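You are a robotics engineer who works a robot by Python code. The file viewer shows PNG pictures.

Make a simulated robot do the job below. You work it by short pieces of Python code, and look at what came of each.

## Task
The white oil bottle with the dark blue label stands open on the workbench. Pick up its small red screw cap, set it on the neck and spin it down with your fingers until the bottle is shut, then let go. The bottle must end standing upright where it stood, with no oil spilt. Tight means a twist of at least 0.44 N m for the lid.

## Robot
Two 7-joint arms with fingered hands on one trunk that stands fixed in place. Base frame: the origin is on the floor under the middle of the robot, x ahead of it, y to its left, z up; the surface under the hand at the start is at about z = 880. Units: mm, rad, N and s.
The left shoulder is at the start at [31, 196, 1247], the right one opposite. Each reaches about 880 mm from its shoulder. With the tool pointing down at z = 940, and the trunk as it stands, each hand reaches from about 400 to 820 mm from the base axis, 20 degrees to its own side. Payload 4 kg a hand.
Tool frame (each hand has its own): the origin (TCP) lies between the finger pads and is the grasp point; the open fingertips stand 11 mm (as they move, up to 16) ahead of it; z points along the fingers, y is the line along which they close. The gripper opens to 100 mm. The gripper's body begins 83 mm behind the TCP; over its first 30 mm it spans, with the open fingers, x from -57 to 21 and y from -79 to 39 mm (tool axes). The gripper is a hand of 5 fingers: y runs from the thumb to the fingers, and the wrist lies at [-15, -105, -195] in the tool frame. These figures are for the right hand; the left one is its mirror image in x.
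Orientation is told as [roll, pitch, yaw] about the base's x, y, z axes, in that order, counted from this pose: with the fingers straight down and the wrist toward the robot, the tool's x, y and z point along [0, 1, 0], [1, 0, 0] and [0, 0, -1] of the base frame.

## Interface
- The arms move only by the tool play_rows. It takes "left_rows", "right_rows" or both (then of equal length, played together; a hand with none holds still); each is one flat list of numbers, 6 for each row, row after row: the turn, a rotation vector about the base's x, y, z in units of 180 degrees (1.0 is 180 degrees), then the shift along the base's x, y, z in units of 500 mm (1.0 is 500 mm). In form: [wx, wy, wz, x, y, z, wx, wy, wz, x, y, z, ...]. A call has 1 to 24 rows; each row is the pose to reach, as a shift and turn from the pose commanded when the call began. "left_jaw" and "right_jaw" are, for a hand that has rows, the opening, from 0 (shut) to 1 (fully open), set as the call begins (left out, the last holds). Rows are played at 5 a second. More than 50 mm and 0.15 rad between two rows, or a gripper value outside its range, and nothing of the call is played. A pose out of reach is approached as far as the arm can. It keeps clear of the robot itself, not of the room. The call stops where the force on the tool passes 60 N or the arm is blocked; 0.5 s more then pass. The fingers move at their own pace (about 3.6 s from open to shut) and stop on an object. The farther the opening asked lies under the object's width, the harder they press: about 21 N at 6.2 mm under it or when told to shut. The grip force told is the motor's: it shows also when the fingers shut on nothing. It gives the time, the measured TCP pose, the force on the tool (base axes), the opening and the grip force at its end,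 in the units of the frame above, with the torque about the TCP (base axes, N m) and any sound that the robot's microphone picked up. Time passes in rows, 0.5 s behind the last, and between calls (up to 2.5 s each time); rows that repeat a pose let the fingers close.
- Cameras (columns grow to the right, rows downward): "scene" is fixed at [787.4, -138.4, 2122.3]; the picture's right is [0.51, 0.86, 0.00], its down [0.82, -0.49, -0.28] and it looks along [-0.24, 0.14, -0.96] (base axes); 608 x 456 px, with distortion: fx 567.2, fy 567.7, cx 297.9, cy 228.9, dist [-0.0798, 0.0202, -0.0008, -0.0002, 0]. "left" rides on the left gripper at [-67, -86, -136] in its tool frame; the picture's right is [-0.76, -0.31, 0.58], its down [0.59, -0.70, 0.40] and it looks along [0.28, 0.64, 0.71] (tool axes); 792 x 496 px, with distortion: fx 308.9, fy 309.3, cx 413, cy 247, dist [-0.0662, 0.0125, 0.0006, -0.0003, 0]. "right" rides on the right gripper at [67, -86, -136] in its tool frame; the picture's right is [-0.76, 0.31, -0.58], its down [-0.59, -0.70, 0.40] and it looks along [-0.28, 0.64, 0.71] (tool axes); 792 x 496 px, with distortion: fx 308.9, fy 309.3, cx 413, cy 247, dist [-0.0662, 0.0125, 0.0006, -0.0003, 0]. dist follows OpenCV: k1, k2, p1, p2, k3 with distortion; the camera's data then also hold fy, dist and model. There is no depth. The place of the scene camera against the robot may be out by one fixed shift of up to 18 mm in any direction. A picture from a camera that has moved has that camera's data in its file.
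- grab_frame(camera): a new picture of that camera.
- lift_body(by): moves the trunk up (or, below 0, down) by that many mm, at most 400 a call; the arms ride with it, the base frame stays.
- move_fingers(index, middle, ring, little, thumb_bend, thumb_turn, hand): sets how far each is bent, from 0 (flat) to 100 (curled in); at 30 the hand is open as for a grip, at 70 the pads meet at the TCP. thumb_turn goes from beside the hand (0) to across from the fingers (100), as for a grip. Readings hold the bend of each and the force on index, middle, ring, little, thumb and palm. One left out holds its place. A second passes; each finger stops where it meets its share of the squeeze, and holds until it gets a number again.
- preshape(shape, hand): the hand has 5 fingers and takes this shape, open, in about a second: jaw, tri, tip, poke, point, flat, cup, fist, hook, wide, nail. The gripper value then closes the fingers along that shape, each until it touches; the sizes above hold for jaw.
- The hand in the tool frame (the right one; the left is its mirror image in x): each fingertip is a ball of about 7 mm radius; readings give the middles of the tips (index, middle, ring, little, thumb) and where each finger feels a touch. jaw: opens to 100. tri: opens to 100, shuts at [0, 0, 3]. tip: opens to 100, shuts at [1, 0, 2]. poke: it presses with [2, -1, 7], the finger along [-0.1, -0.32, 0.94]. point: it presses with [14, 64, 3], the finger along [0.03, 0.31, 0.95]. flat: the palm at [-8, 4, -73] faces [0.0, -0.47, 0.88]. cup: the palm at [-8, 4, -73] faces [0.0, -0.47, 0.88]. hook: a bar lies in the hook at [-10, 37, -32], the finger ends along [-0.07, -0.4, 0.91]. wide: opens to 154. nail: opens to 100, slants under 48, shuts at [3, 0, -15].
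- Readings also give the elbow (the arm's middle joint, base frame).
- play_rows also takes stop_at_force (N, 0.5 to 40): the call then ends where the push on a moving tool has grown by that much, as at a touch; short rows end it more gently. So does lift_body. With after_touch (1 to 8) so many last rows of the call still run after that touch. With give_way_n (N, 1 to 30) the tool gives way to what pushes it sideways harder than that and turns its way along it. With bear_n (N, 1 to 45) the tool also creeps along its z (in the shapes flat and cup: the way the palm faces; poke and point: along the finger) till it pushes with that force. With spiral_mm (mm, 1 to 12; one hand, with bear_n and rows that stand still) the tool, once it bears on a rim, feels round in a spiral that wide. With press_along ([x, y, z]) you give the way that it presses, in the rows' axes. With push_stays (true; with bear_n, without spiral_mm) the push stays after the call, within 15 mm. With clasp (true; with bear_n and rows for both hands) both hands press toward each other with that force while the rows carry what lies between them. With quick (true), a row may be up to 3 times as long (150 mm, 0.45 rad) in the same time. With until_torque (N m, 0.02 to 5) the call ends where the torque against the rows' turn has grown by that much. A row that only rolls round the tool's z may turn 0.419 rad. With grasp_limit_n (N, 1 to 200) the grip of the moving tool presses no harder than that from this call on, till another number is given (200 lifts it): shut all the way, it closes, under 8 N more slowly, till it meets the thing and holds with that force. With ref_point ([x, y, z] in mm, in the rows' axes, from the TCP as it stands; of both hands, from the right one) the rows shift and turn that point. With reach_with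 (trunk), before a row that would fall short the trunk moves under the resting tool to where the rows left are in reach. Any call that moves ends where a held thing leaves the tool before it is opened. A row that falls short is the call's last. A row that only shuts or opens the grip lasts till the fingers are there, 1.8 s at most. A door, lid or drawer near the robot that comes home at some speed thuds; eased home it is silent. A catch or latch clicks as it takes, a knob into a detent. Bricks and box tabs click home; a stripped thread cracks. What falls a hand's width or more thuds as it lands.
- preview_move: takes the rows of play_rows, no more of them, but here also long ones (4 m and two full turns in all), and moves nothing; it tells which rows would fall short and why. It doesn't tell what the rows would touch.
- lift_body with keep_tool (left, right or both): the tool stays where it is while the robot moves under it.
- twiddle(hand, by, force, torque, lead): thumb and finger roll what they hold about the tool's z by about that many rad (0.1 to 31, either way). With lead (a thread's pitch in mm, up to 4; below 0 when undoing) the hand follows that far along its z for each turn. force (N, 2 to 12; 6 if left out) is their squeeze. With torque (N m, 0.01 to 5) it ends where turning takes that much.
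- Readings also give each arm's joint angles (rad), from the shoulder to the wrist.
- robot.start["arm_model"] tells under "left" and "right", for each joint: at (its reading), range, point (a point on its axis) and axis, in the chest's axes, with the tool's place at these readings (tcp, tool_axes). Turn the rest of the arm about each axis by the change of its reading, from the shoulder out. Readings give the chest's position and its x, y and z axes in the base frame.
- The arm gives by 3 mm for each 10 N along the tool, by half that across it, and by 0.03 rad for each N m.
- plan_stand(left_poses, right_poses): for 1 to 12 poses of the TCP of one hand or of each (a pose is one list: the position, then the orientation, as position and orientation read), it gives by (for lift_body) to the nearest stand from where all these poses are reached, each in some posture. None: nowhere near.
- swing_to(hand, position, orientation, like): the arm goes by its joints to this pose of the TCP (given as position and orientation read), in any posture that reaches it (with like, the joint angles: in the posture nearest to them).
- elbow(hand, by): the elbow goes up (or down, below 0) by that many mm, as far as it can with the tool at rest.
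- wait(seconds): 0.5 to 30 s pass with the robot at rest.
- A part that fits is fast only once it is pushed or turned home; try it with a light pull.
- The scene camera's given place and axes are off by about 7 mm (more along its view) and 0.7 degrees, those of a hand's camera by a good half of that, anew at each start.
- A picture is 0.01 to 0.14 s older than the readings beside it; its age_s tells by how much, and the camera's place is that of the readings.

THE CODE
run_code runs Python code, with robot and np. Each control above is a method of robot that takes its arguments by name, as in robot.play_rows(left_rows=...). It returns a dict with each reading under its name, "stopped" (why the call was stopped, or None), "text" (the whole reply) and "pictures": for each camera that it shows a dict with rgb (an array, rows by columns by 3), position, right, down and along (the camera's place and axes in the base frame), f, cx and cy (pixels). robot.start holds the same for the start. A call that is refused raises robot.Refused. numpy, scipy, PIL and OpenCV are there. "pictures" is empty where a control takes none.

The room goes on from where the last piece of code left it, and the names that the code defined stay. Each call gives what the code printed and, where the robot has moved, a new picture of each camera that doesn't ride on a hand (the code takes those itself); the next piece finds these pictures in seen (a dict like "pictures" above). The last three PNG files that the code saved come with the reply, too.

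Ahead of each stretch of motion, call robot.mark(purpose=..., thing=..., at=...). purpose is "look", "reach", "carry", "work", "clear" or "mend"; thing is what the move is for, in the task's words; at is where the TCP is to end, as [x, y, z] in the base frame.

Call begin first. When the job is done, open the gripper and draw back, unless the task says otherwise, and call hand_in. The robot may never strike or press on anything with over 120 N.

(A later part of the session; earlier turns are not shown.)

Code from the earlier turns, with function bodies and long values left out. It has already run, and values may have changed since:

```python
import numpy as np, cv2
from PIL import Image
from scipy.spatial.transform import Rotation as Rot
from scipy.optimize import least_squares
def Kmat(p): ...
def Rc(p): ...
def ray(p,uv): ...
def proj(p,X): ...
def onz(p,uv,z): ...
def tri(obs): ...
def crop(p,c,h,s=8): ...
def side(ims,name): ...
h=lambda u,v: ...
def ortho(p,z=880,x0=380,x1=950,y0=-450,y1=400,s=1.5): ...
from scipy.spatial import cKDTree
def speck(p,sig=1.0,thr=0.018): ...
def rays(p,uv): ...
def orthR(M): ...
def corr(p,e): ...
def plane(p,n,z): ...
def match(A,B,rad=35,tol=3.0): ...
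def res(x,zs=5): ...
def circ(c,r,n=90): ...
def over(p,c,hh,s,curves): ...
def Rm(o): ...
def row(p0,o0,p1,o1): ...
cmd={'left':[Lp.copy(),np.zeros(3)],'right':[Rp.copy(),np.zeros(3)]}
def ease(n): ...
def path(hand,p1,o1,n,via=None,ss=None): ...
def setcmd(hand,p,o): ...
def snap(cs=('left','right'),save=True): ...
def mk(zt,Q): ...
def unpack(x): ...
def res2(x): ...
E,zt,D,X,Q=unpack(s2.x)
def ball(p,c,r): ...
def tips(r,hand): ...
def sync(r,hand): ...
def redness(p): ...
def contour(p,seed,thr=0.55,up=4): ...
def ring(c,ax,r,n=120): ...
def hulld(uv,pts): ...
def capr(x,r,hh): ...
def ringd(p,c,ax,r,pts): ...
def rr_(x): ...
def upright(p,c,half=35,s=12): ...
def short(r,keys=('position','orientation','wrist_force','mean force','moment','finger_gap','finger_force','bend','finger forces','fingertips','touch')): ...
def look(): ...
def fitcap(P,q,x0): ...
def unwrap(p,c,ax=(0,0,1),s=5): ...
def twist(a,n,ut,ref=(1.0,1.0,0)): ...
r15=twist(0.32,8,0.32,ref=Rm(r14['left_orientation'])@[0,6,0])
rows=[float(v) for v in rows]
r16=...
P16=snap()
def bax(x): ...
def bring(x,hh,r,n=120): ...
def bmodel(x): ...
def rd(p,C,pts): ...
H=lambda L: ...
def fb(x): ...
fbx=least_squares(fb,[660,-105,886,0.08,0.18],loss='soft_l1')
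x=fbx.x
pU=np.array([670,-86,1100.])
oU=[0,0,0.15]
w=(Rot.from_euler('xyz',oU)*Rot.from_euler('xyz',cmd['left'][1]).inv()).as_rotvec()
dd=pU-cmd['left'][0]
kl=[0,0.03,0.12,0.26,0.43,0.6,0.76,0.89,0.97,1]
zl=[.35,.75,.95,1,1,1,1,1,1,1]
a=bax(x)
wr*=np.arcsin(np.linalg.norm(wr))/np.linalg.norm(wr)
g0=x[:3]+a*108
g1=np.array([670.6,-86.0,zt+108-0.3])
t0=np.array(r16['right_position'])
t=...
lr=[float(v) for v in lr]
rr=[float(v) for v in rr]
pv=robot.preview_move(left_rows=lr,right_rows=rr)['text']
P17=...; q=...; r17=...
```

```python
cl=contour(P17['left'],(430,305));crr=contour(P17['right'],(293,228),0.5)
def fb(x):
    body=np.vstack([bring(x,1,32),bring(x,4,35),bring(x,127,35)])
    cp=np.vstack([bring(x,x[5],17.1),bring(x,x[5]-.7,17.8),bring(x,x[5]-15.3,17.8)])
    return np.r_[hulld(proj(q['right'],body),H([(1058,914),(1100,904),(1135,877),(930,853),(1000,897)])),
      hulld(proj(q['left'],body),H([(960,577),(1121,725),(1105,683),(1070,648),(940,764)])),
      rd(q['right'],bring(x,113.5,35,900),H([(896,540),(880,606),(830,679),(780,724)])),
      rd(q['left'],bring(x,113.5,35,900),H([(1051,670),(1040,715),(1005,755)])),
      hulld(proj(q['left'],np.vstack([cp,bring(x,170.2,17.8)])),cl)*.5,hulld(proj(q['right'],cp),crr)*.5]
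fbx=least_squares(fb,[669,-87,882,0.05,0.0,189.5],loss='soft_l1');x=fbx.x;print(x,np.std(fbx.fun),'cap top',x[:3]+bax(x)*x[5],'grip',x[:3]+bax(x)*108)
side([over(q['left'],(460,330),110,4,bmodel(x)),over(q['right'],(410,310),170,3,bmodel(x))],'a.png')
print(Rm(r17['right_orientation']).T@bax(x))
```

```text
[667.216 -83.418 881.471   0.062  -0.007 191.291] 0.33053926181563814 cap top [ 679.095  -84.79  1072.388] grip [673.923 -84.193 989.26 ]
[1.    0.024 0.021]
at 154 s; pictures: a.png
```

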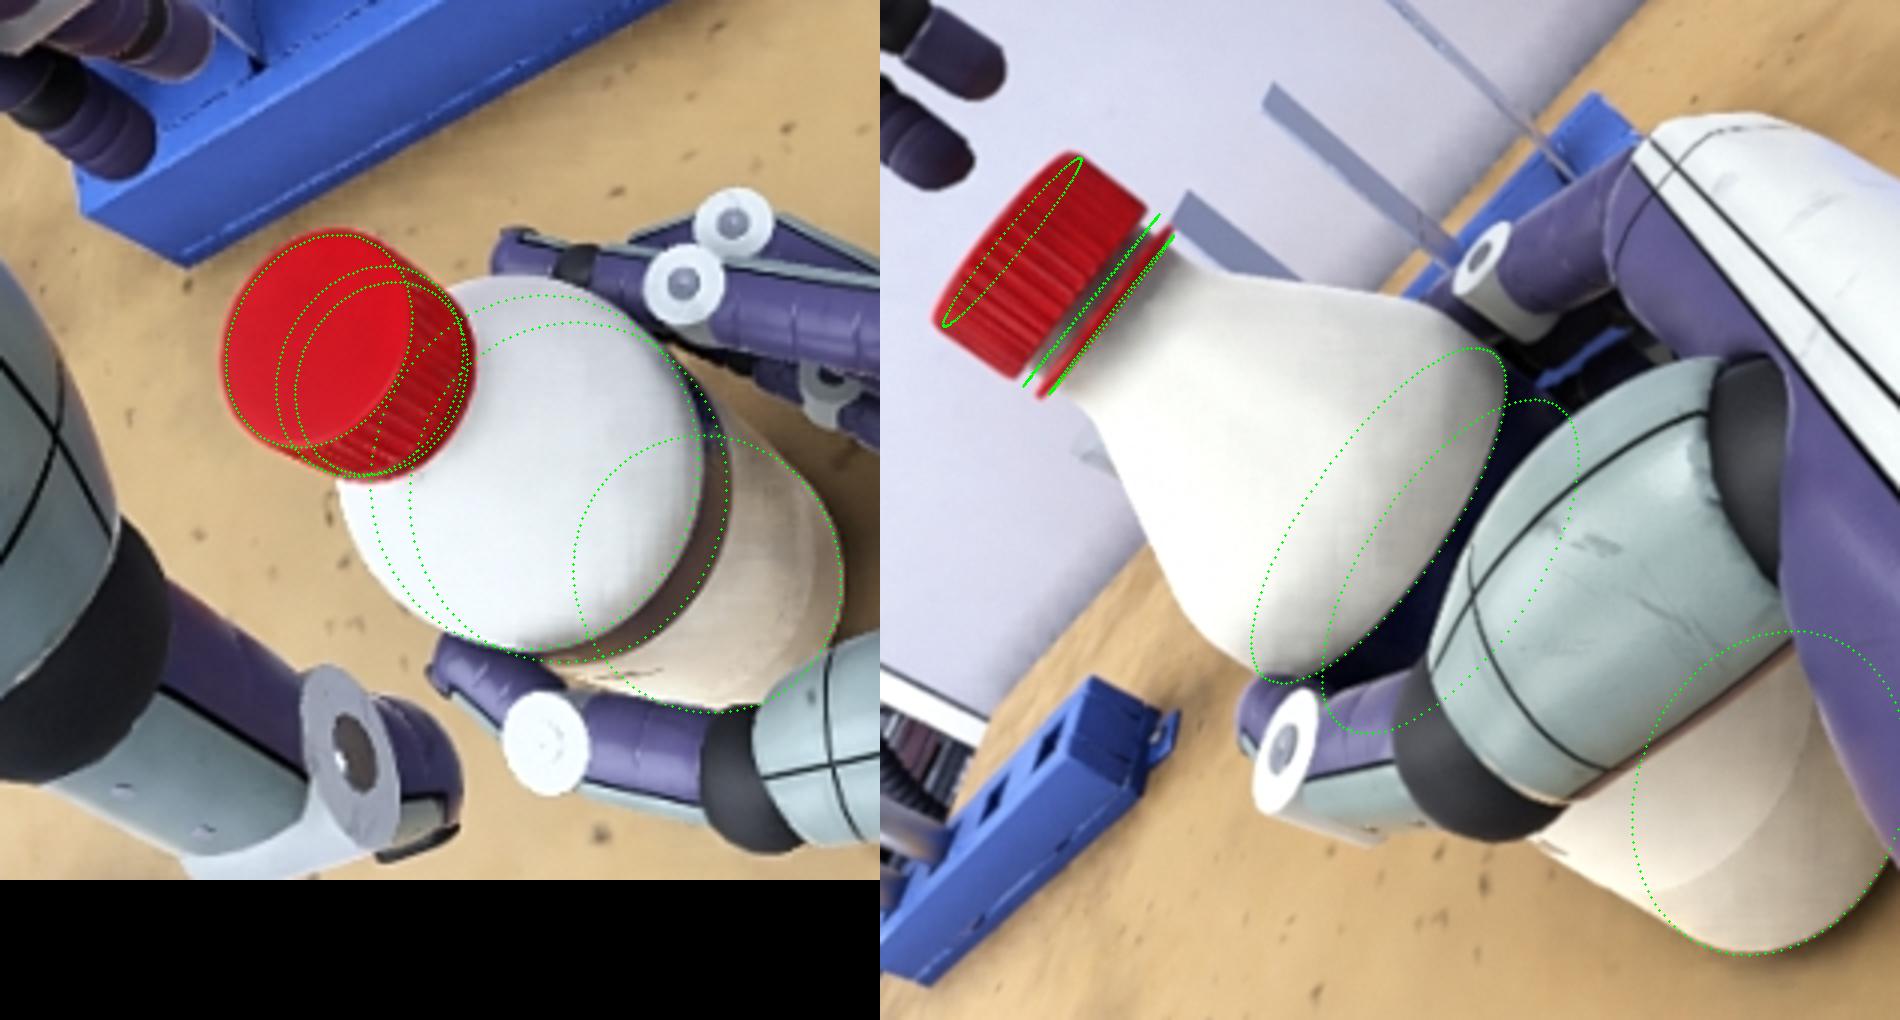

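```python
setcmd('left',r17['left_position'],r17['left_orientation'])
pC=[668.2,-84.2,1066.5];oC=[0,0,0.15]
lr=path('left',pC,oC,7);rr=[]
for k in [.2,.55,.87,1,1,1,1]: rr+=[-0.006*k/np.pi,-0.055*k/np.pi,0,-6.0*k/500,0.6*k/500,-2.3*k/500]
robot.mark(purpose='mend',thing='red screw cap',at=pC)
r18=robot.play_rows(left_rows=lr,right_rows=rr,left_jaw=0.52)
short(r18);P18,q=look()
def fitcap2(P,q,x0):
    cl=contour(P['left'],proj(q['left'],np.array(x0))[0]);crr=contour(P['right'],proj(q['right'],np.array(x0)-[0,0,6])[0],0.5)
    cl=cl[cl[:,0]<proj(q['left'],np.array(x0))[0,0]+12]
    f=least_squares(lambda x:np.r_[hulld(proj(q['left'],np.vstack(capr(x,17.8,15.3))),cl),hulld(proj(q['right'],np.vstack(capr(x,17.8,15.3))+x[5:8]),crr),x[5:8]*1.5],[*x0,0,0,0,0,0],loss='soft_l1',f_scale=.4)
    return f.x,np.std(f.fun)
xc,e=fitcap2(P18,q,[668,-84,1071.]);print(xc,e,'tool',Rm(r18['left_orientation']).T@(xc[:3]-r18['left_position']))
x0=np.array([*xc[:2],zt,0,0])
side([over(q['left'],(460,320),110,4,bmodel(x0)),over(q['right'],(410,310),170,3,bmodel(x0))],'b.png')
```

```text
clock: 156.0
left_position: [667.4, -85.1, 1065.9]
left_orientation: [0.001, 0.002, 0.148]
left_wrist_force: [-0.2, 0.1, -1.0]
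left_moment: [0.0, -0.04, -0.02]
left_finger_gap: 53.3
left_finger_force: 0.1
left_bend: [49.0, 49.0, 94.0, 96.0, 49.0, 100.0]
left_finger forces: [0.0, 0.0, 0.0, 0.0, 0.0, 0.0]
left_fingertips: [[-8.7, 32.8, 4.2], [8.6, 32.8, 3.8], [24.4, -16.6, -41.0], [35.0, -15.6, -49.1], [-0.6, -34.1, 2.7]]
right_position: [670.5, -81.7, 990.7]
right_orientation: [1.588, -0.016, -0.495]
right_wrist_force: [0.4, -1.1, 4.7]
right_moment: [-0.12, -0.21, -0.03]
right_finger_gap: 62.2
right_finger_force: 20.8
right_bend: [43.0, 45.0, 45.0, 41.0, 46.0, 99.0]
right_finger forces: [14.2, 3.7, 1.8, 0.0, 18.8, 0.1]
right_fingertips: [[5.4, 39.2, 4.0], [-10.1, 38.5, 3.3], [-27.1, 39.0, 1.7], [-42.8, 44.1, -17.0], [1.0, -37.8, 3.2]]
right_touch: [[7.0, 32.4, -12.3], [-10.0, 34.9, 0.5], [-27.0, 33.7, -2.1], -, [1.1, -33.5, 1.6]]
left joints allow a turn about the tool's z of: [1.571, -0.698]
right joints allow a turn about the tool's z of: [2.618, -1.396]
[ 667.125  -83.78  1071.898   -0.009   -0.       0.146   -0.592    1.237] 3.666426661160233 tool [ 1.352 -0.09  -5.997]
at 156 s; pictures: scene, a.png, b.png
```

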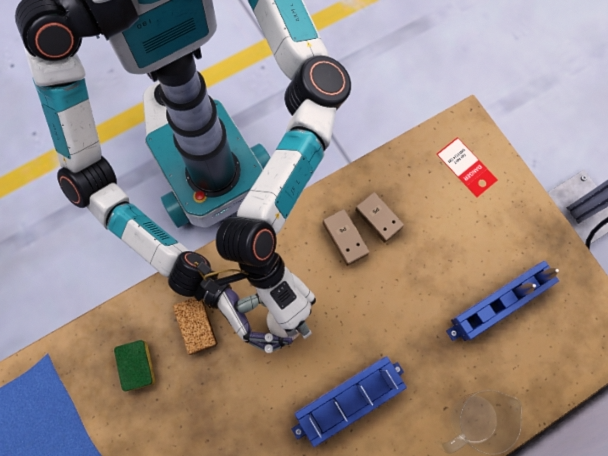

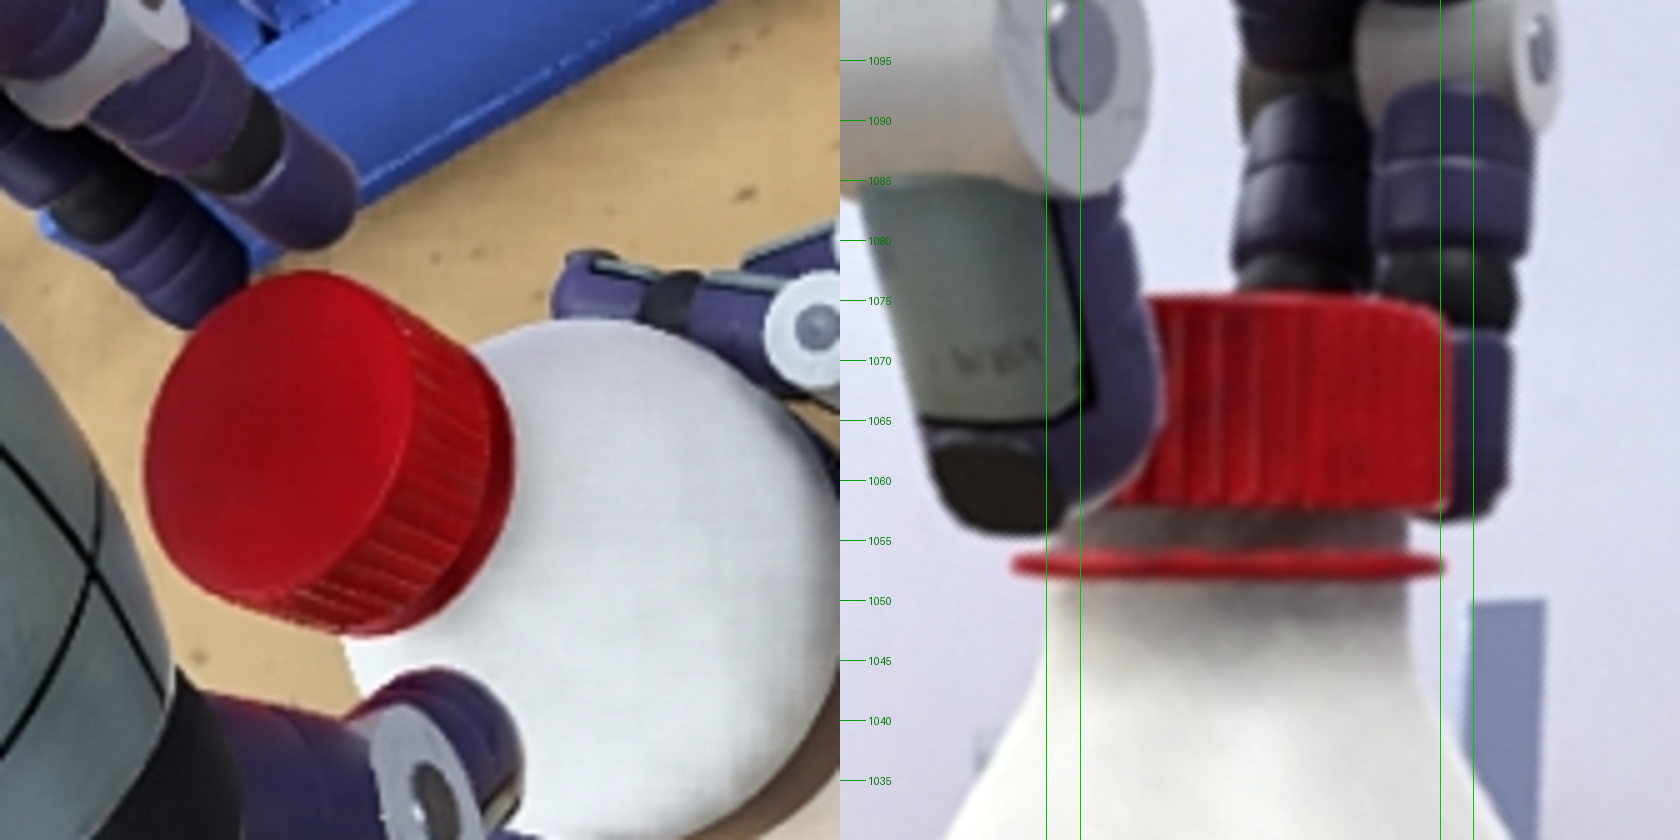

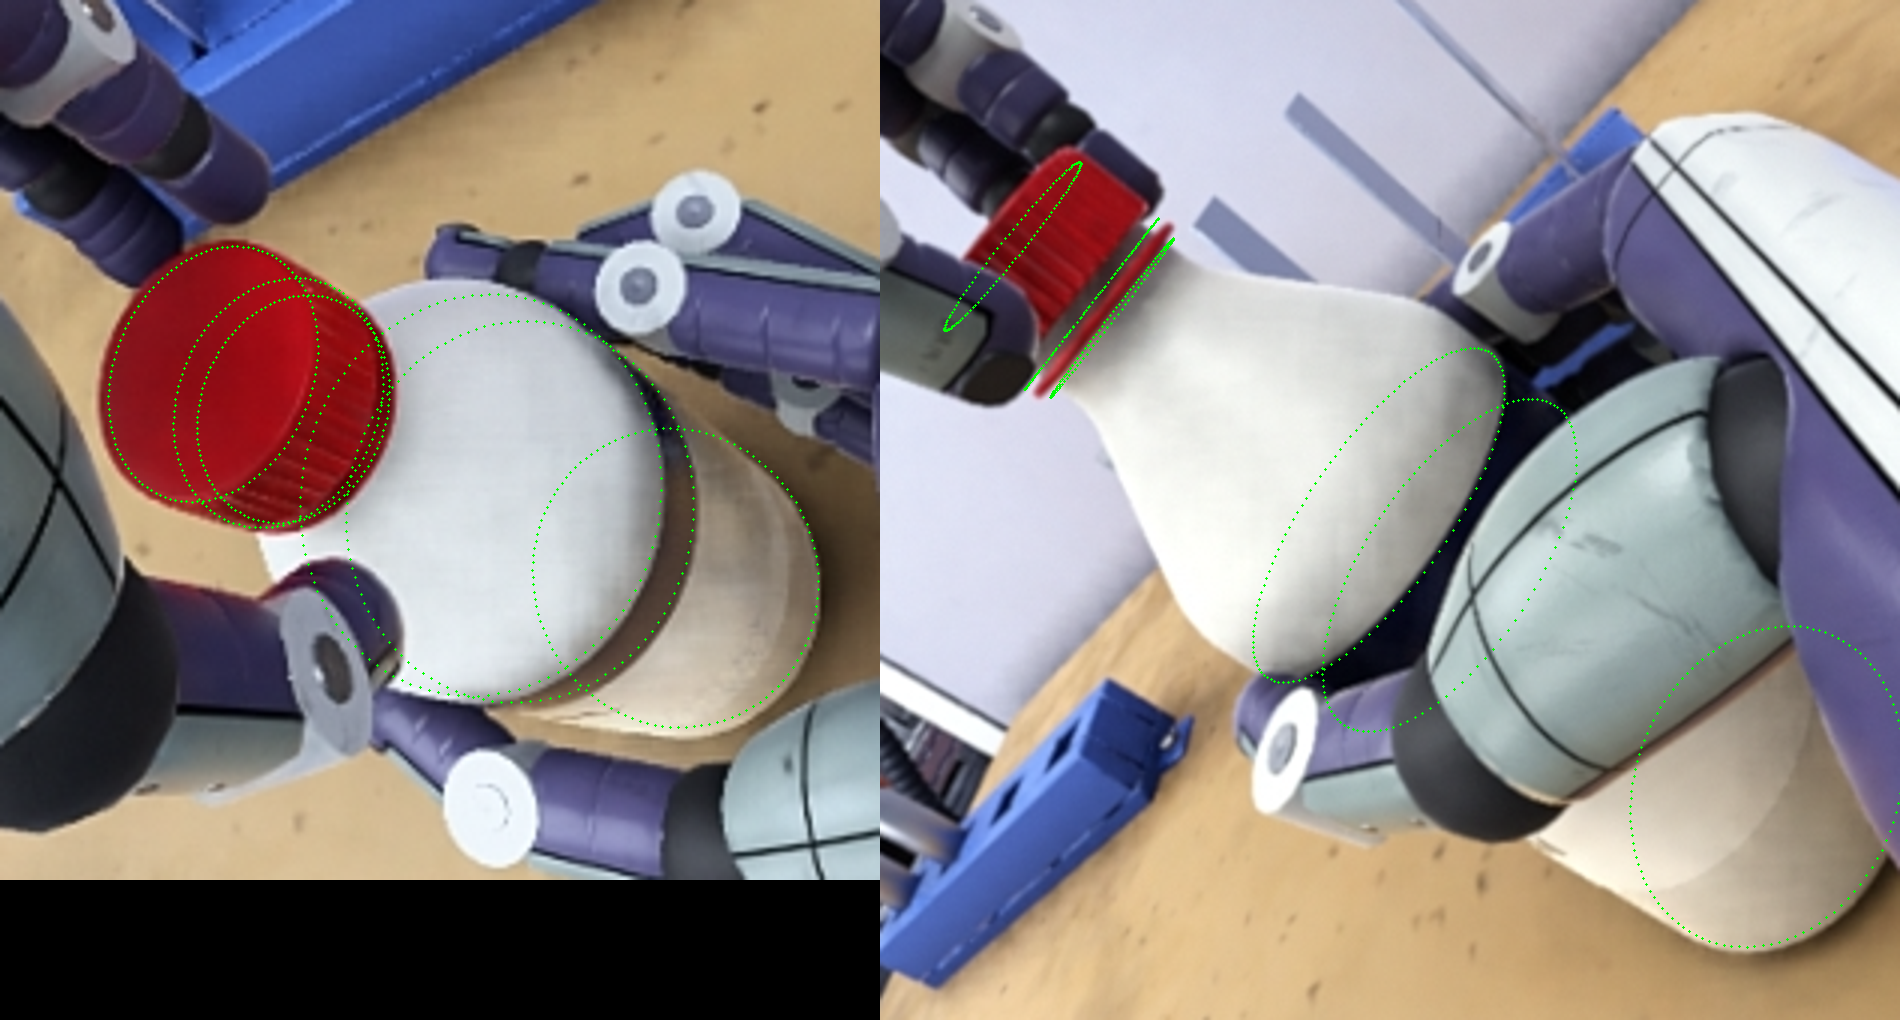

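```python
robot.mark(purpose='work',thing='red screw cap',at=[667.3,-83.7,1067.5])
d=np.array([-0.2,1.4,1.6])/500
r19=robot.play_rows(left_rows=[0,0,0,*d]*10,left_jaw=0.0)
short(r19);P19,q=look();im19=Image.open('a.png').copy();im19.save('b.png')
ff=r19['left_finger forces']
if ff[0]>2 and ff[1]>2 and ff[4]>10:
    ax=Rm(r19['left_orientation'])[:,2]
    r20=twist(0.25,6,0.55,ref=(0,0,0));print('----');short(r20);P20,q=look()
```

```text
clock: 158.5
left_position: [668.2, -82.4, 1067.6]
left_orientation: [0.001, 0.002, 0.148]
left_wrist_force: [2.4, 0.6, -1.1]
left_mean force: [1.07, 0.22, -0.08]
left_moment: [0.04, -0.03, -0.04]
left_finger_gap: 26.3
left_finger_force: 14.8
left_bend: [59.0, 60.0, 100.0, 100.0, 58.0, 100.0]
left_finger forces: [8.4, 7.6, 0.0, 0.0, 13.3, 0.1]
left_fingertips: [[-10.1, 19.4, 4.0], [9.1, 20.8, 3.0], [23.0, -20.0, -51.8], [32.2, -18.1, -61.0], [0.7, -22.2, 2.9]]
left_touch: [[-7.0, 15.7, 4.2], [6.8, 15.3, 2.7], -, -, [0.8, -18.0, 2.8]]
right_position: [670.0, -81.7, 990.6]
right_orientation: [1.588, -0.016, -0.495]
right_wrist_force: [-1.2, -0.6, 4.5]
right_mean force: [-1.22, -0.9, 4.61]
right_moment: [-0.14, -0.24, 0.0]
right_finger_gap: 62.2
right_finger_force: 20.8
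right_bend: [43.0, 45.0, 45.0, 41.0, 46.0, 99.0]
right_finger forces: [13.3, 3.7, 2.0, 0.0, 19.4, 0.0]
right_fingertips: [[5.4, 39.2, 4.0], [-10.1, 38.5, 3.3], [-27.1, 39.0, 1.7], [-42.8, 44.1, -17.0], [0.5, -38.7, 3.7]]
right_touch: [[6.7, 32.0, -12.3], [-10.3, 34.1, 1.5], [-26.4, 34.2, -2.7], -, [-0.8, -33.8, 2.0]]
left joints allow a turn about the tool's z of: [1.571, -0.698]
----
clock: 160.0
left_position: [668.2, -82.6, 1067.6]
left_orientation: [0.007, -0.002, -0.086]
left_wrist_force: [1.7, 1.1, 0.7]
left_moment: [0.02, -0.04, 0.28]
left_finger_gap: 24.8
left_finger_force: 21.0
left_bend: [58.0, 62.0, 100.0, 100.0, 58.0, 99.0]
left_finger forces: [12.1, 12.2, 0.0, 0.0, 19.5, 0.1]
left_fingertips: [[-8.2, 21.3, 4.0], [9.2, 18.4, 2.6], [23.2, -19.2, -55.6], [31.5, -17.2, -63.1], [-5.3, -21.7, 1.9]]
left_touch: [[-6.6, 16.7, 3.3], [6.7, 14.7, 3.1], -, -, [-4.6, -16.3, 1.8]]
right_position: [670.1, -82.1, 990.4]
right_orientation: [1.59, -0.015, -0.501]
right_wrist_force: [-1.8, -2.2, 4.6]
right_moment: [-0.09, -0.24, -0.17]
right_finger_gap: 62.2
right_finger_force: 20.7
right_bend: [43.0, 45.0, 45.0, 41.0, 46.0, 99.0]
right_finger forces: [13.8, 3.7, 1.8, 0.1, 19.4, 0.0]
right_fingertips: [[5.4, 39.2, 4.0], [-10.1, 38.5, 3.3], [-27.1, 39.0, 1.7], [-42.8, 44.1, -17.0], [0.9, -37.8, 3.9]]
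right_touch: [[6.7, 32.9, -12.1], [-9.5, 33.3, 1.0], [-27.1, 34.0, -2.2], -, [0.4, -34.1, 2.1]]
left joints allow a turn about the tool's z of: [1.222, -0.873]
at 160 s; pictures: scene, b.png, a.png
```

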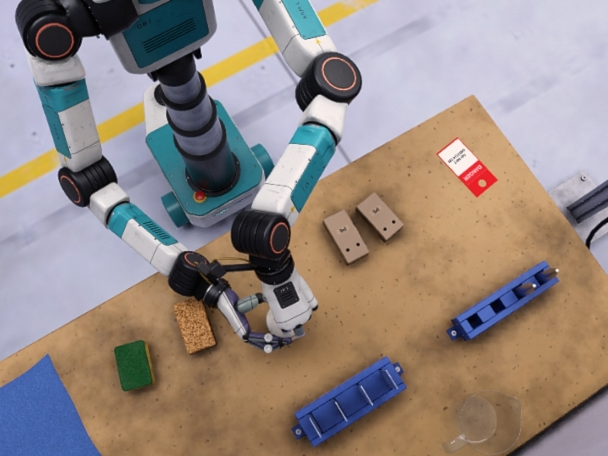

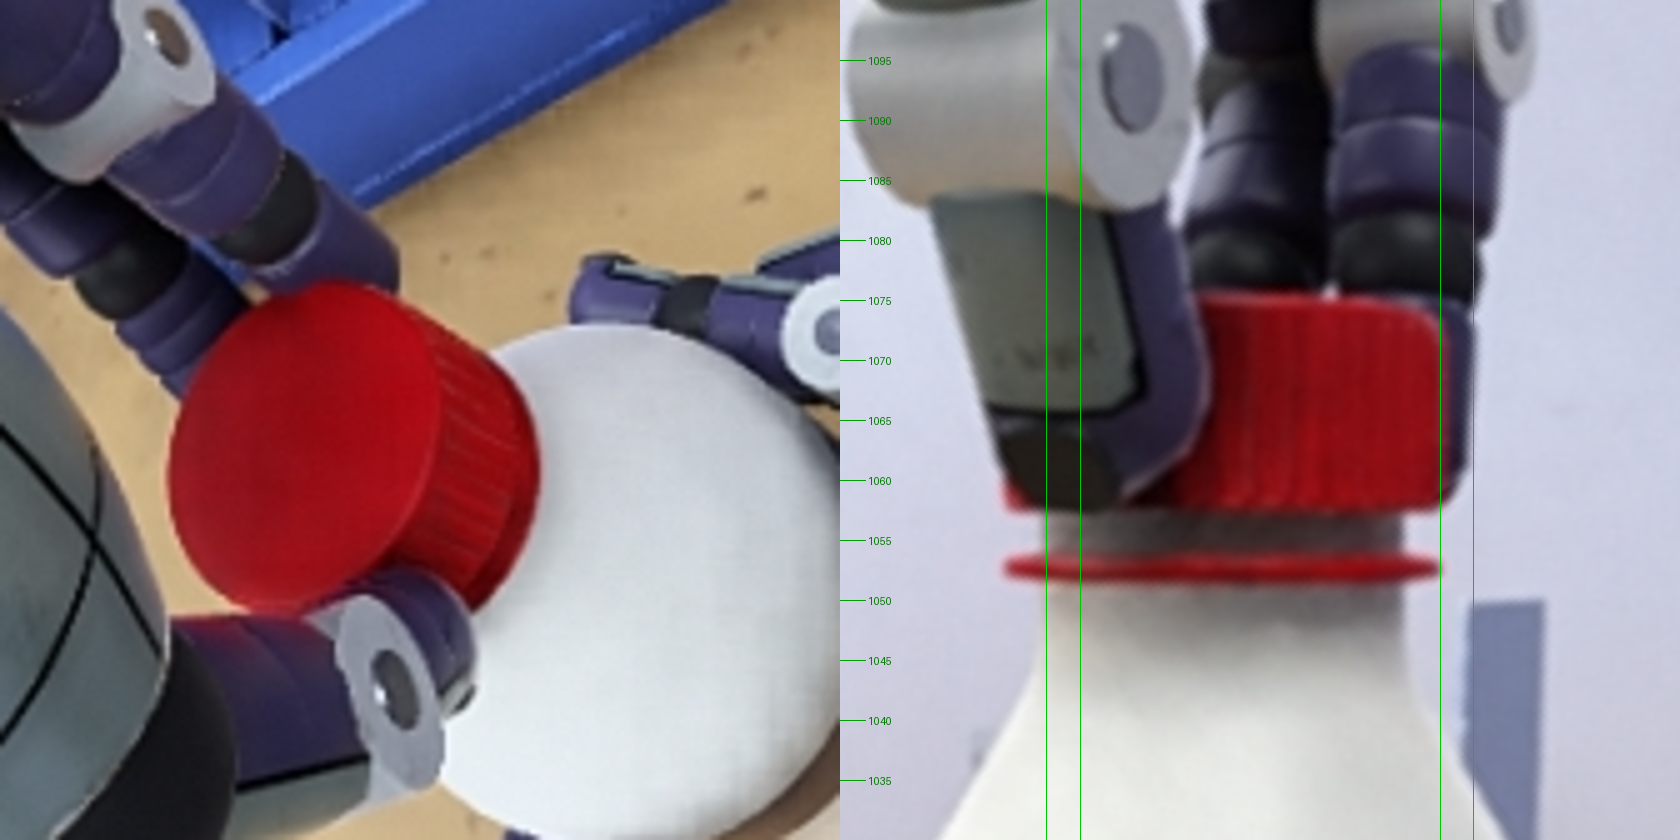

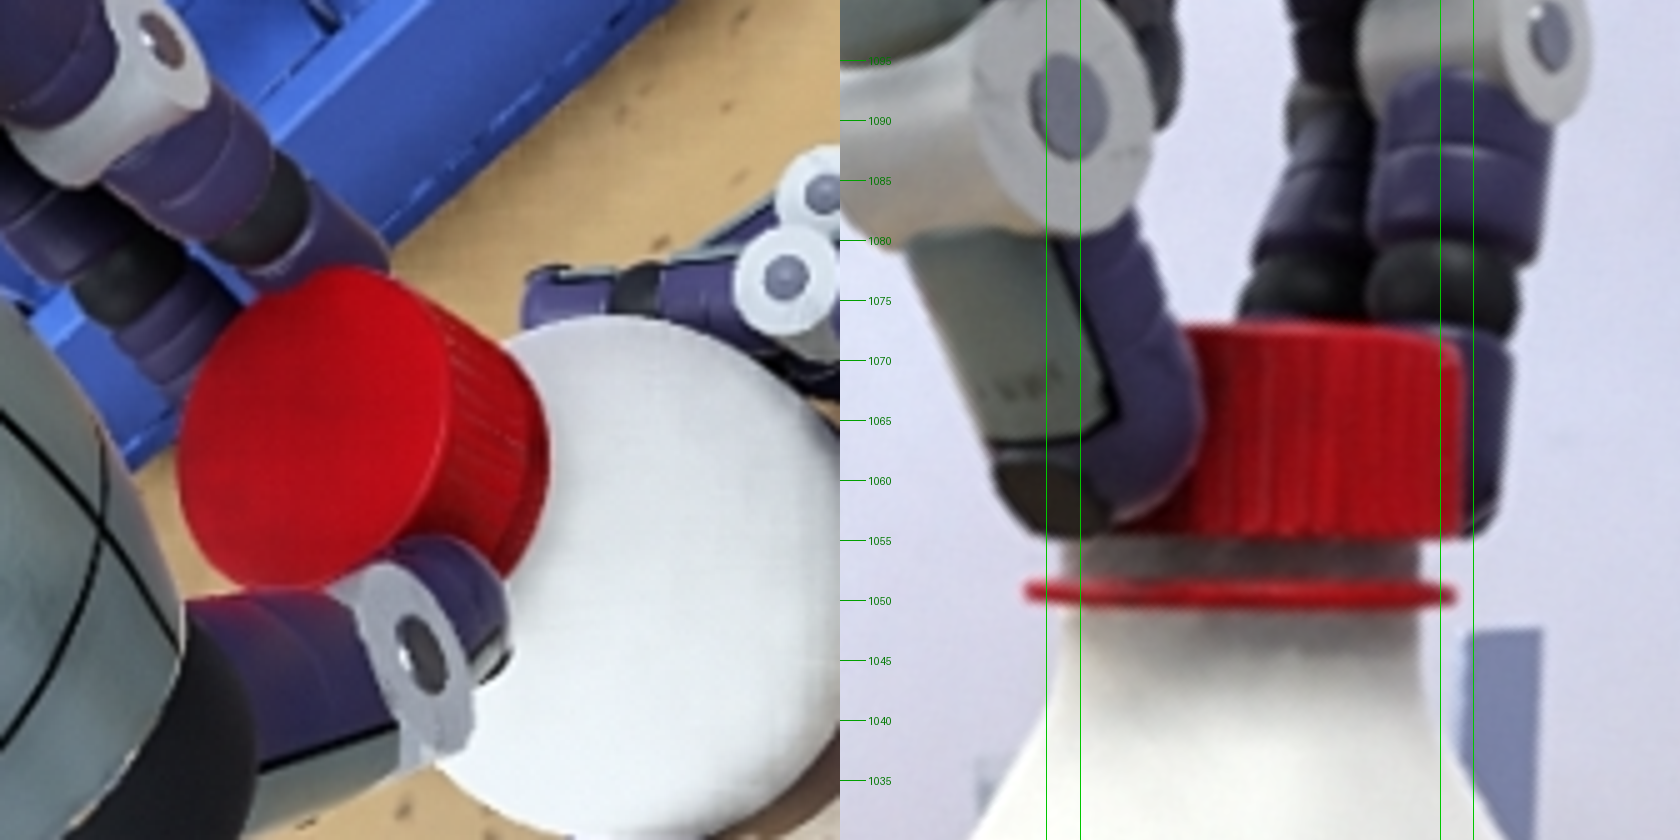

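```python
last=0.28
for i in range(4):
    r21=twist(0.12 if last<0.42 else 0.07,3 if last<0.42 else 2,0.3,ref=(0,0,0))
    m=r21['left_moment'][2]
    print(r21['stopped'],r21['left_orientation'],r21['left_moment'],r21['right_moment'],r21['left_wrist_force'],r21['left_finger forces'],r21.get('left_touch'),[l for l in r21['text'].split('\n') if 'sound' in l or 'heard' in l])
    if r21['stopped'] or m>=0.53 or m<last-0.03 or np.linalg.norm(r21['left_wrist_force'])>6: break
    last=m
short(r21);P21,q=look()
```

```text
None [0.008, -0.002, -0.204] [-0.01, -0.01, 0.47] [-0.09, -0.2, -0.42] [3.3, 1.1, 0.6] [12.2, 14.7, 0.0, 0.1, 21.6, 0.0] [[-6.8, 16.6, 3.3], [6.7, 15.1, 3.1], None, None, [-3.9, -17.0, 2.4]] []
None [0.005, 0.0, -0.271] [0.0, -0.03, 0.57] [-0.09, -0.19, -0.54] [3.7, 0.7, 0.8] [12.0, 16.1, 0.0, 0.0, 22.2, 0.0] [[-7.2, 17.2, 4.4], [6.5, 15.2, 3.0], None, None, [-4.7, -17.0, 1.8]] []
clock: 161.9
left_position: [668.6, -82.5, 1067.6]
left_orientation: [0.005, 0.0, -0.271]
left_wrist_force: [3.7, 0.7, 0.8]
left_moment: [0.0, -0.03, 0.57]
left_finger_gap: 25.0
left_finger_force: 21.2
left_bend: [58.0, 62.0, 100.0, 100.0, 58.0, 99.0]
left_finger forces: [12.0, 16.1, 0.0, 0.0, 22.2, 0.0]
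left_fingertips: [[-8.2, 21.3, 4.0], [9.2, 18.4, 2.6], [23.2, -19.2, -55.6], [31.5, -17.2, -63.1], [-5.3, -21.7, 1.9]]
left_touch: [[-7.2, 17.2, 4.4], [6.5, 15.2, 3.0], -, -, [-4.7, -17.0, 1.8]]
right_position: [671.0, -82.9, 990.4]
right_orientation: [1.59, -0.017, -0.509]
right_wrist_force: [-3.9, -1.2, 5.1]
right_moment: [-0.09, -0.19, -0.54]
right_finger_gap: 61.7
right_finger_force: 20.6
right_bend: [43.0, 45.0, 45.0, 41.0, 46.0, 99.0]
right_finger forces: [12.7, 3.0, 2.0, 0.0, 20.9, 0.0]
right_fingertips: [[5.4, 39.2, 4.0], [-11.2, 37.6, 4.7], [-27.1, 38.0, 1.2], [-42.8, 44.1, -17.0], [1.1, -38.2, 3.2]]
right_touch: [[6.6, 32.1, -9.7], [-11.9, 33.2, 2.4], [-26.3, 33.0, -1.9], -, [0.4, -34.5, 1.7]]
left joints allow a turn about the tool's z of: [1.047, -1.047]
at 162 s; pictures: scene, a.png
```

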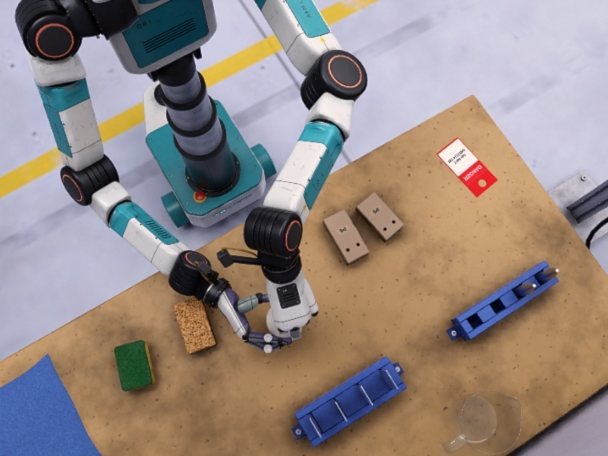

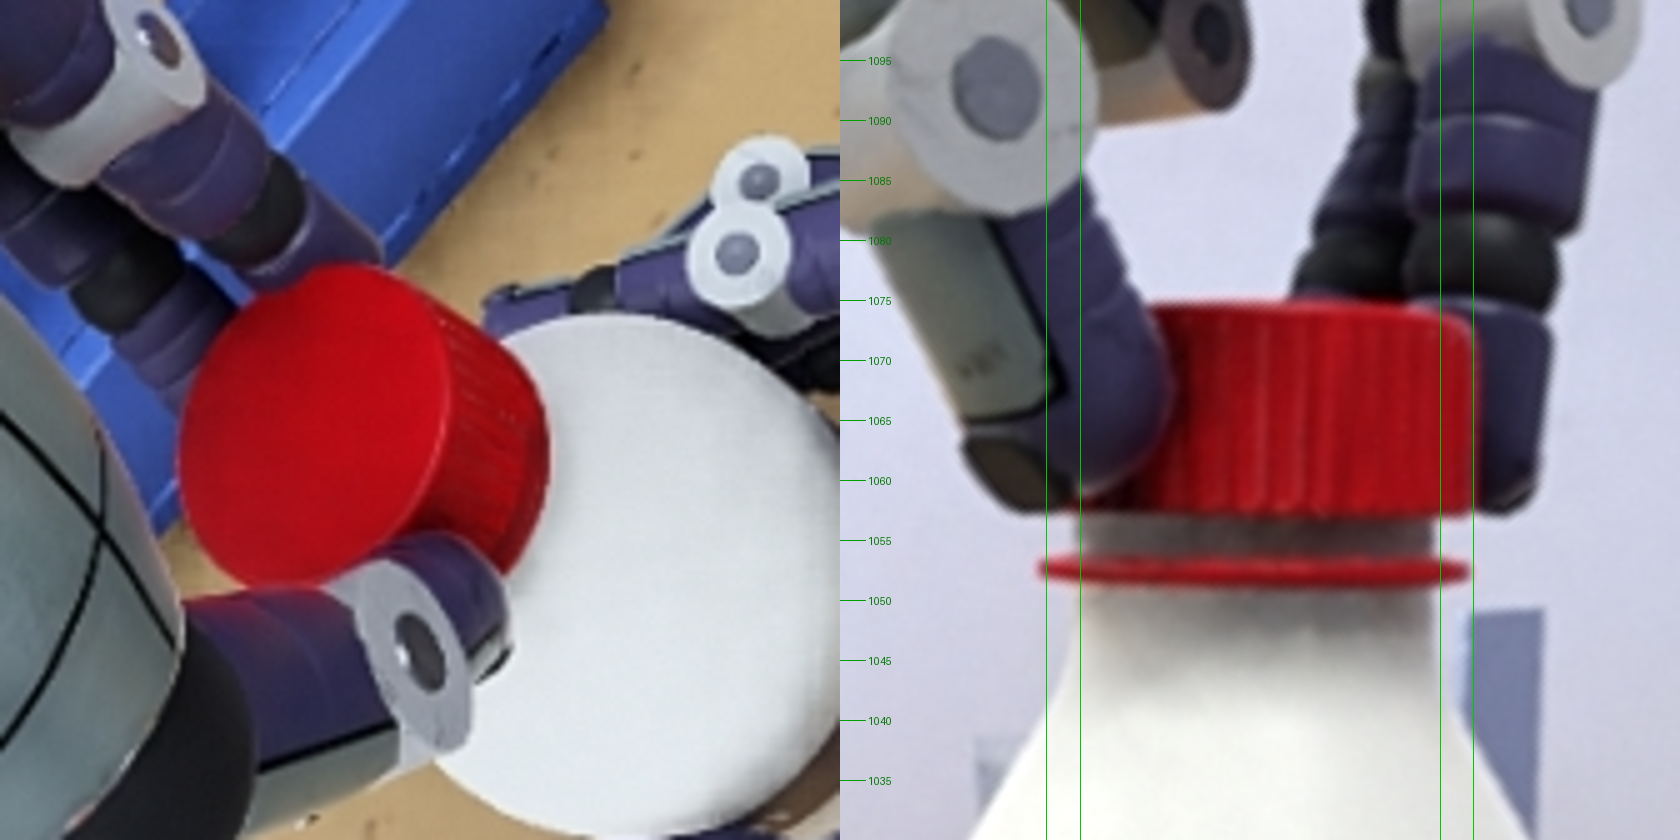

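```python
setcmd('left',r21['left_position'],r21['left_orientation'])
pE=[540,90,1160];oE=[0,0,-0.1]
lr=[0.]*6*4+path('left',pE,oE,13,via=[[668.6,-82.5,1150],[640,-40,1165]])
pv=robot.preview_move(left_rows=lr)['text'];print(pv)
if 'every row is in reach' in pv:
    robot.mark(purpose='clear',thing='red screw cap',at=pE)
    r22=robot.play_rows(left_rows=lr,left_jaw=0.8)
    short(r22);P22=snap();q={c:corr(P22[c],E[c]) for c in P22}
    x0=np.array([667.3,-83.8,zt,0,0])
    side([upright(q['left'],[667.3,-83.8,1062],30,12)[0],upright(q['right'],[667.3,-83.8,1062],30,12)[0],over(q['left'],proj(q['left'],[667,-84,990])[0],120,3,bmodel(x0))],'a.png')
```

```text
every row is in reach
left fingertips at the last pose, as now bent (base frame): [[560.0, 79.0, 1156.0], [559.0, 96.0, 1157.0], [524.0, 114.0, 1215.0], [527.0, 123.0, 1223.0], [518.0, 87.0, 1158.0]]
clock: 167.3
left_position: [540.9, 90.8, 1160.2]
left_orientation: [0.003, 0.0, -0.115]
left_wrist_force: [-0.1, 0.5, -0.1]
left_moment: [0.01, 0.03, -0.01]
left_finger_gap: 79.8
left_finger_force: 0.2
left_bend: [37.0, 38.0, 94.0, 96.0, 38.0, 99.0]
left_finger forces: [0.0, 0.1, 0.0, 0.0, 0.0, 0.0]
left_fingertips: [[-9.5, 47.4, 2.4], [8.8, 47.3, 3.2], [24.0, -17.5, -41.3], [33.2, -15.3, -48.2], [0.3, -48.2, 3.0]]
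right_position: [669.0, -80.9, 990.6]
right_orientation: [1.588, -0.012, -0.495]
right_wrist_force: [-0.5, -0.4, 3.6]
right_moment: [-0.08, -0.11, -0.03]
right_finger_gap: 61.8
right_finger_force: 21.3
right_bend: [43.0, 45.0, 45.0, 41.0, 46.0, 100.0]
right_finger forces: [13.5, 3.4, 2.7, 0.0, 19.2, 0.0]
right_fingertips: [[5.4, 39.2, 4.0], [-11.2, 37.6, 4.7], [-27.6, 39.5, 0.6], [-42.8, 44.1, -17.0], [0.1, -38.5, 3.0]]
right_touch: [[6.5, 31.6, -11.2], [-10.6, 33.5, 1.2], [-27.2, 33.9, -1.9], -, [-0.1, -34.0, 2.1]]
left joints allow a turn about the tool's z of: [3.316, -2.618]
at 167 s; pictures: scene, left.png, right.png
```

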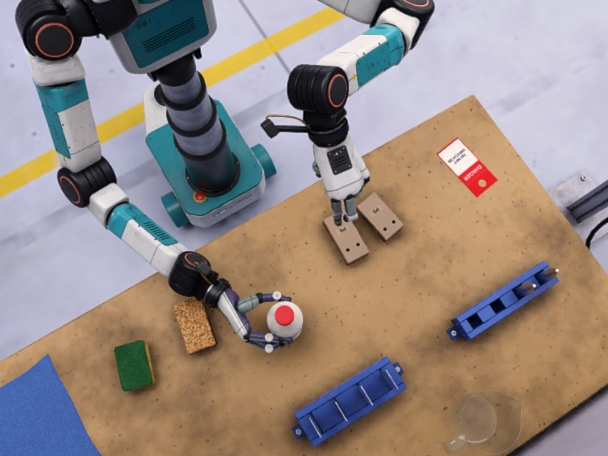

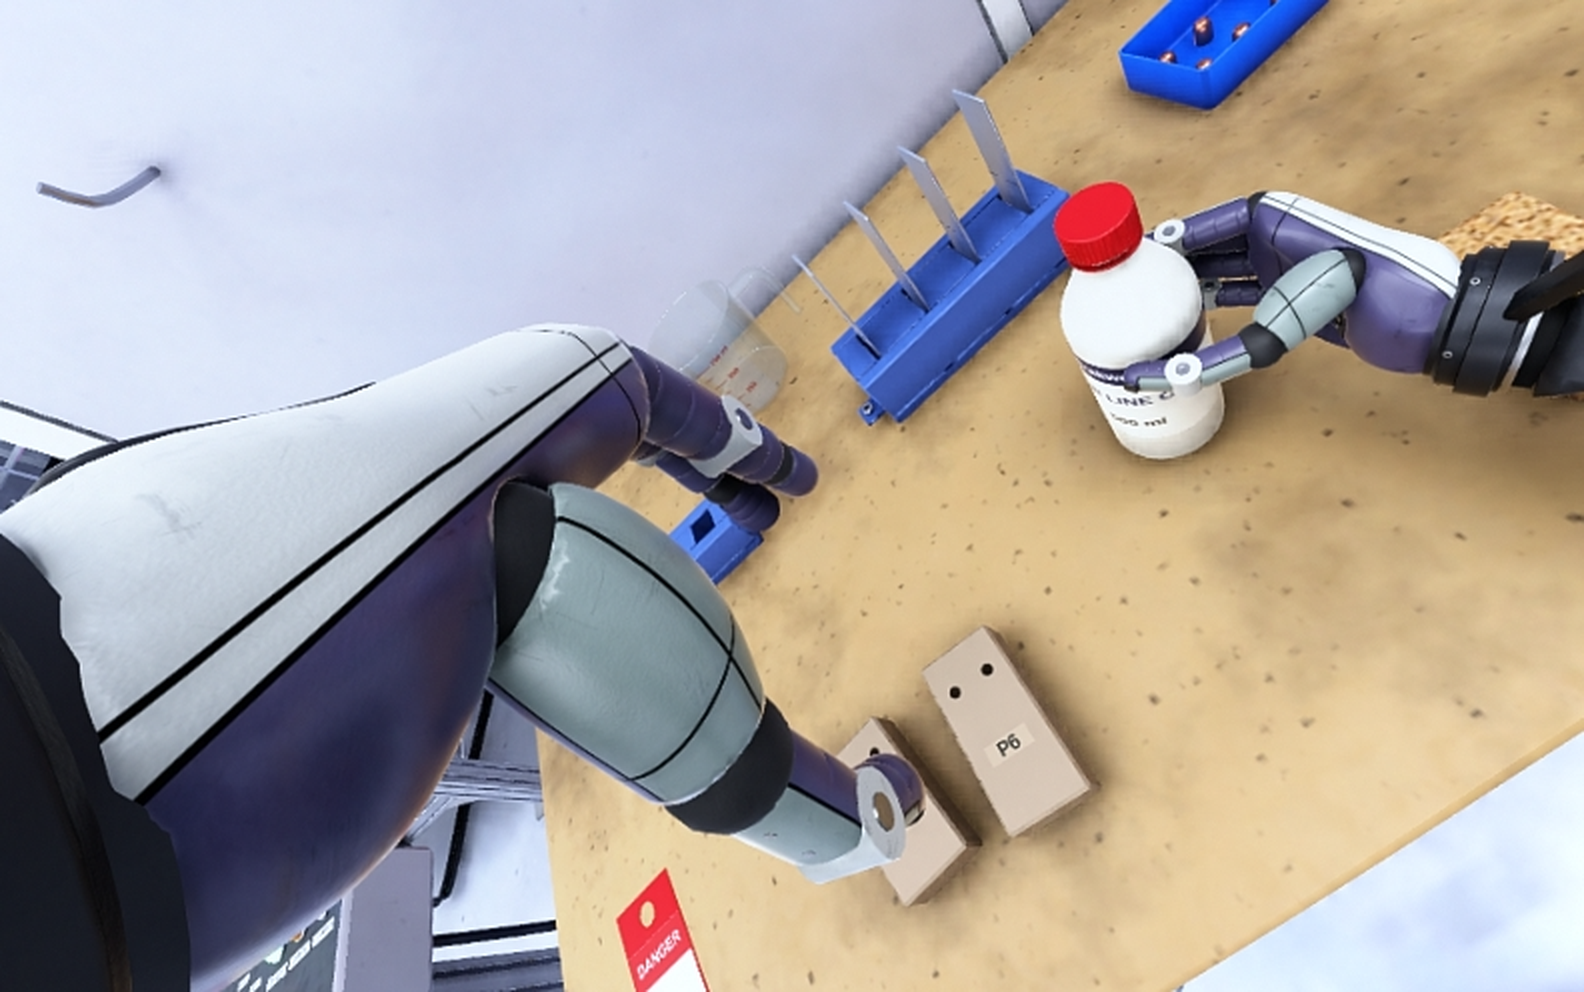

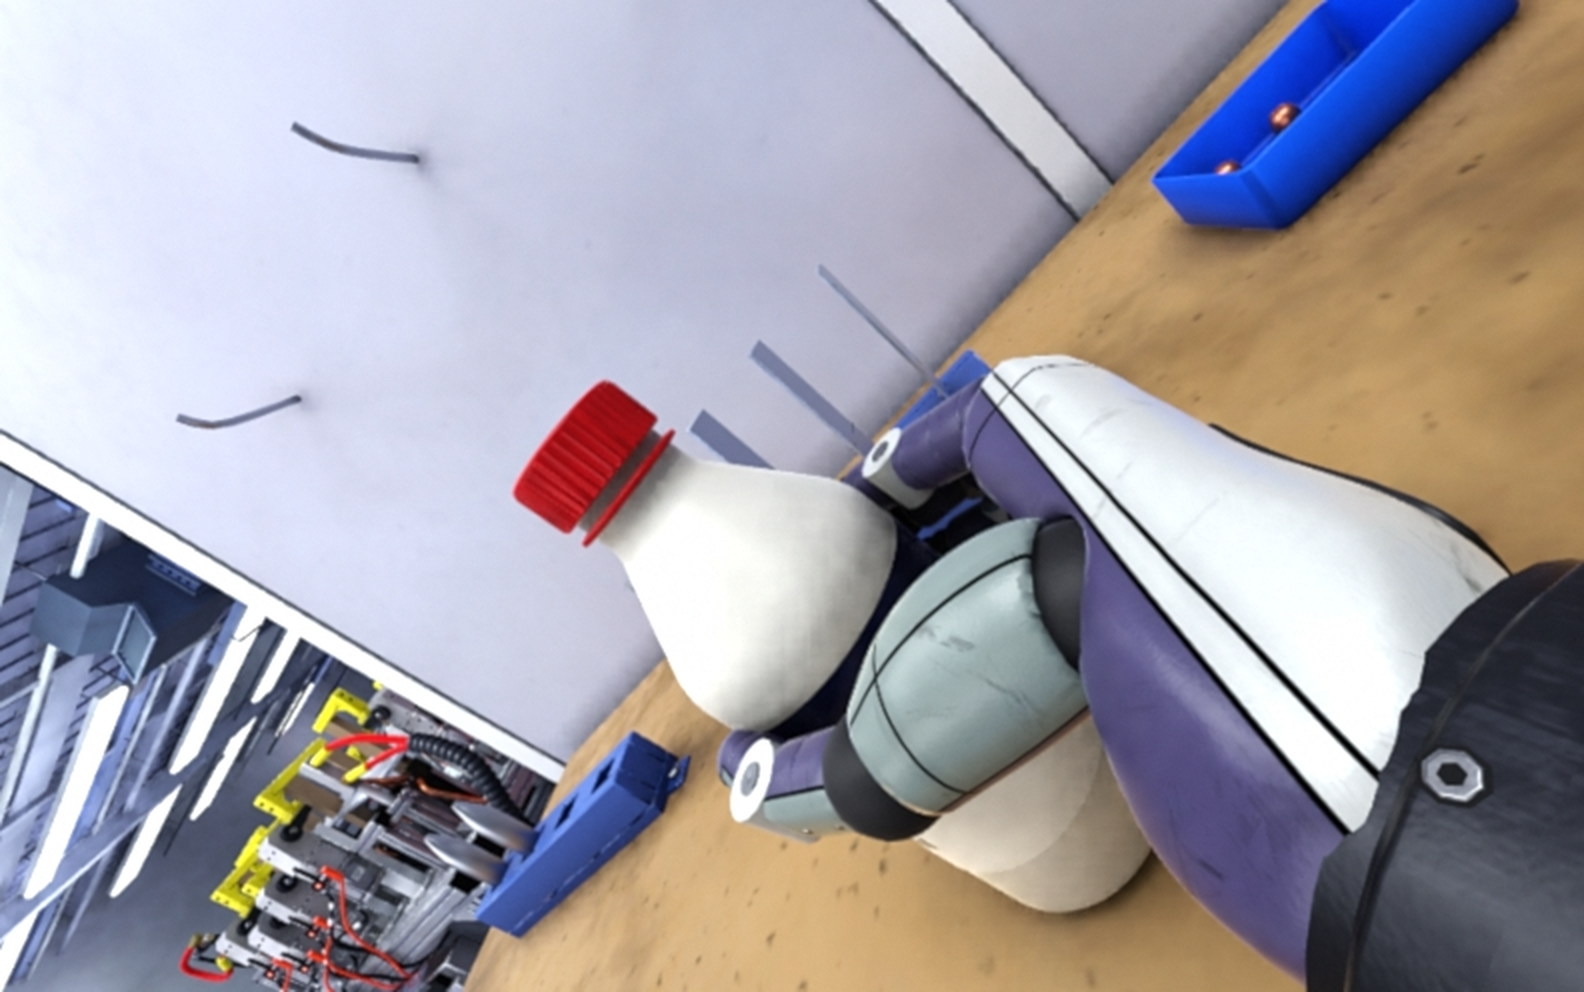

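```python
P22=snap(save=False);q={c:corr(P22[c],E[c]) for c in P22}
side([upright(q['left'],[667.3,-83.8,1062],30,12)[0],upright(q['right'],[667.3,-83.8,1062],30,12)[0]],'a.png')
side([over(q['left'],(570,160),90,5,bmodel(x0)),over(q['right'],(410,310),170,3,bmodel(x0))],'b.png')
```

```text
at 167 s; pictures: a.png, b.png
```

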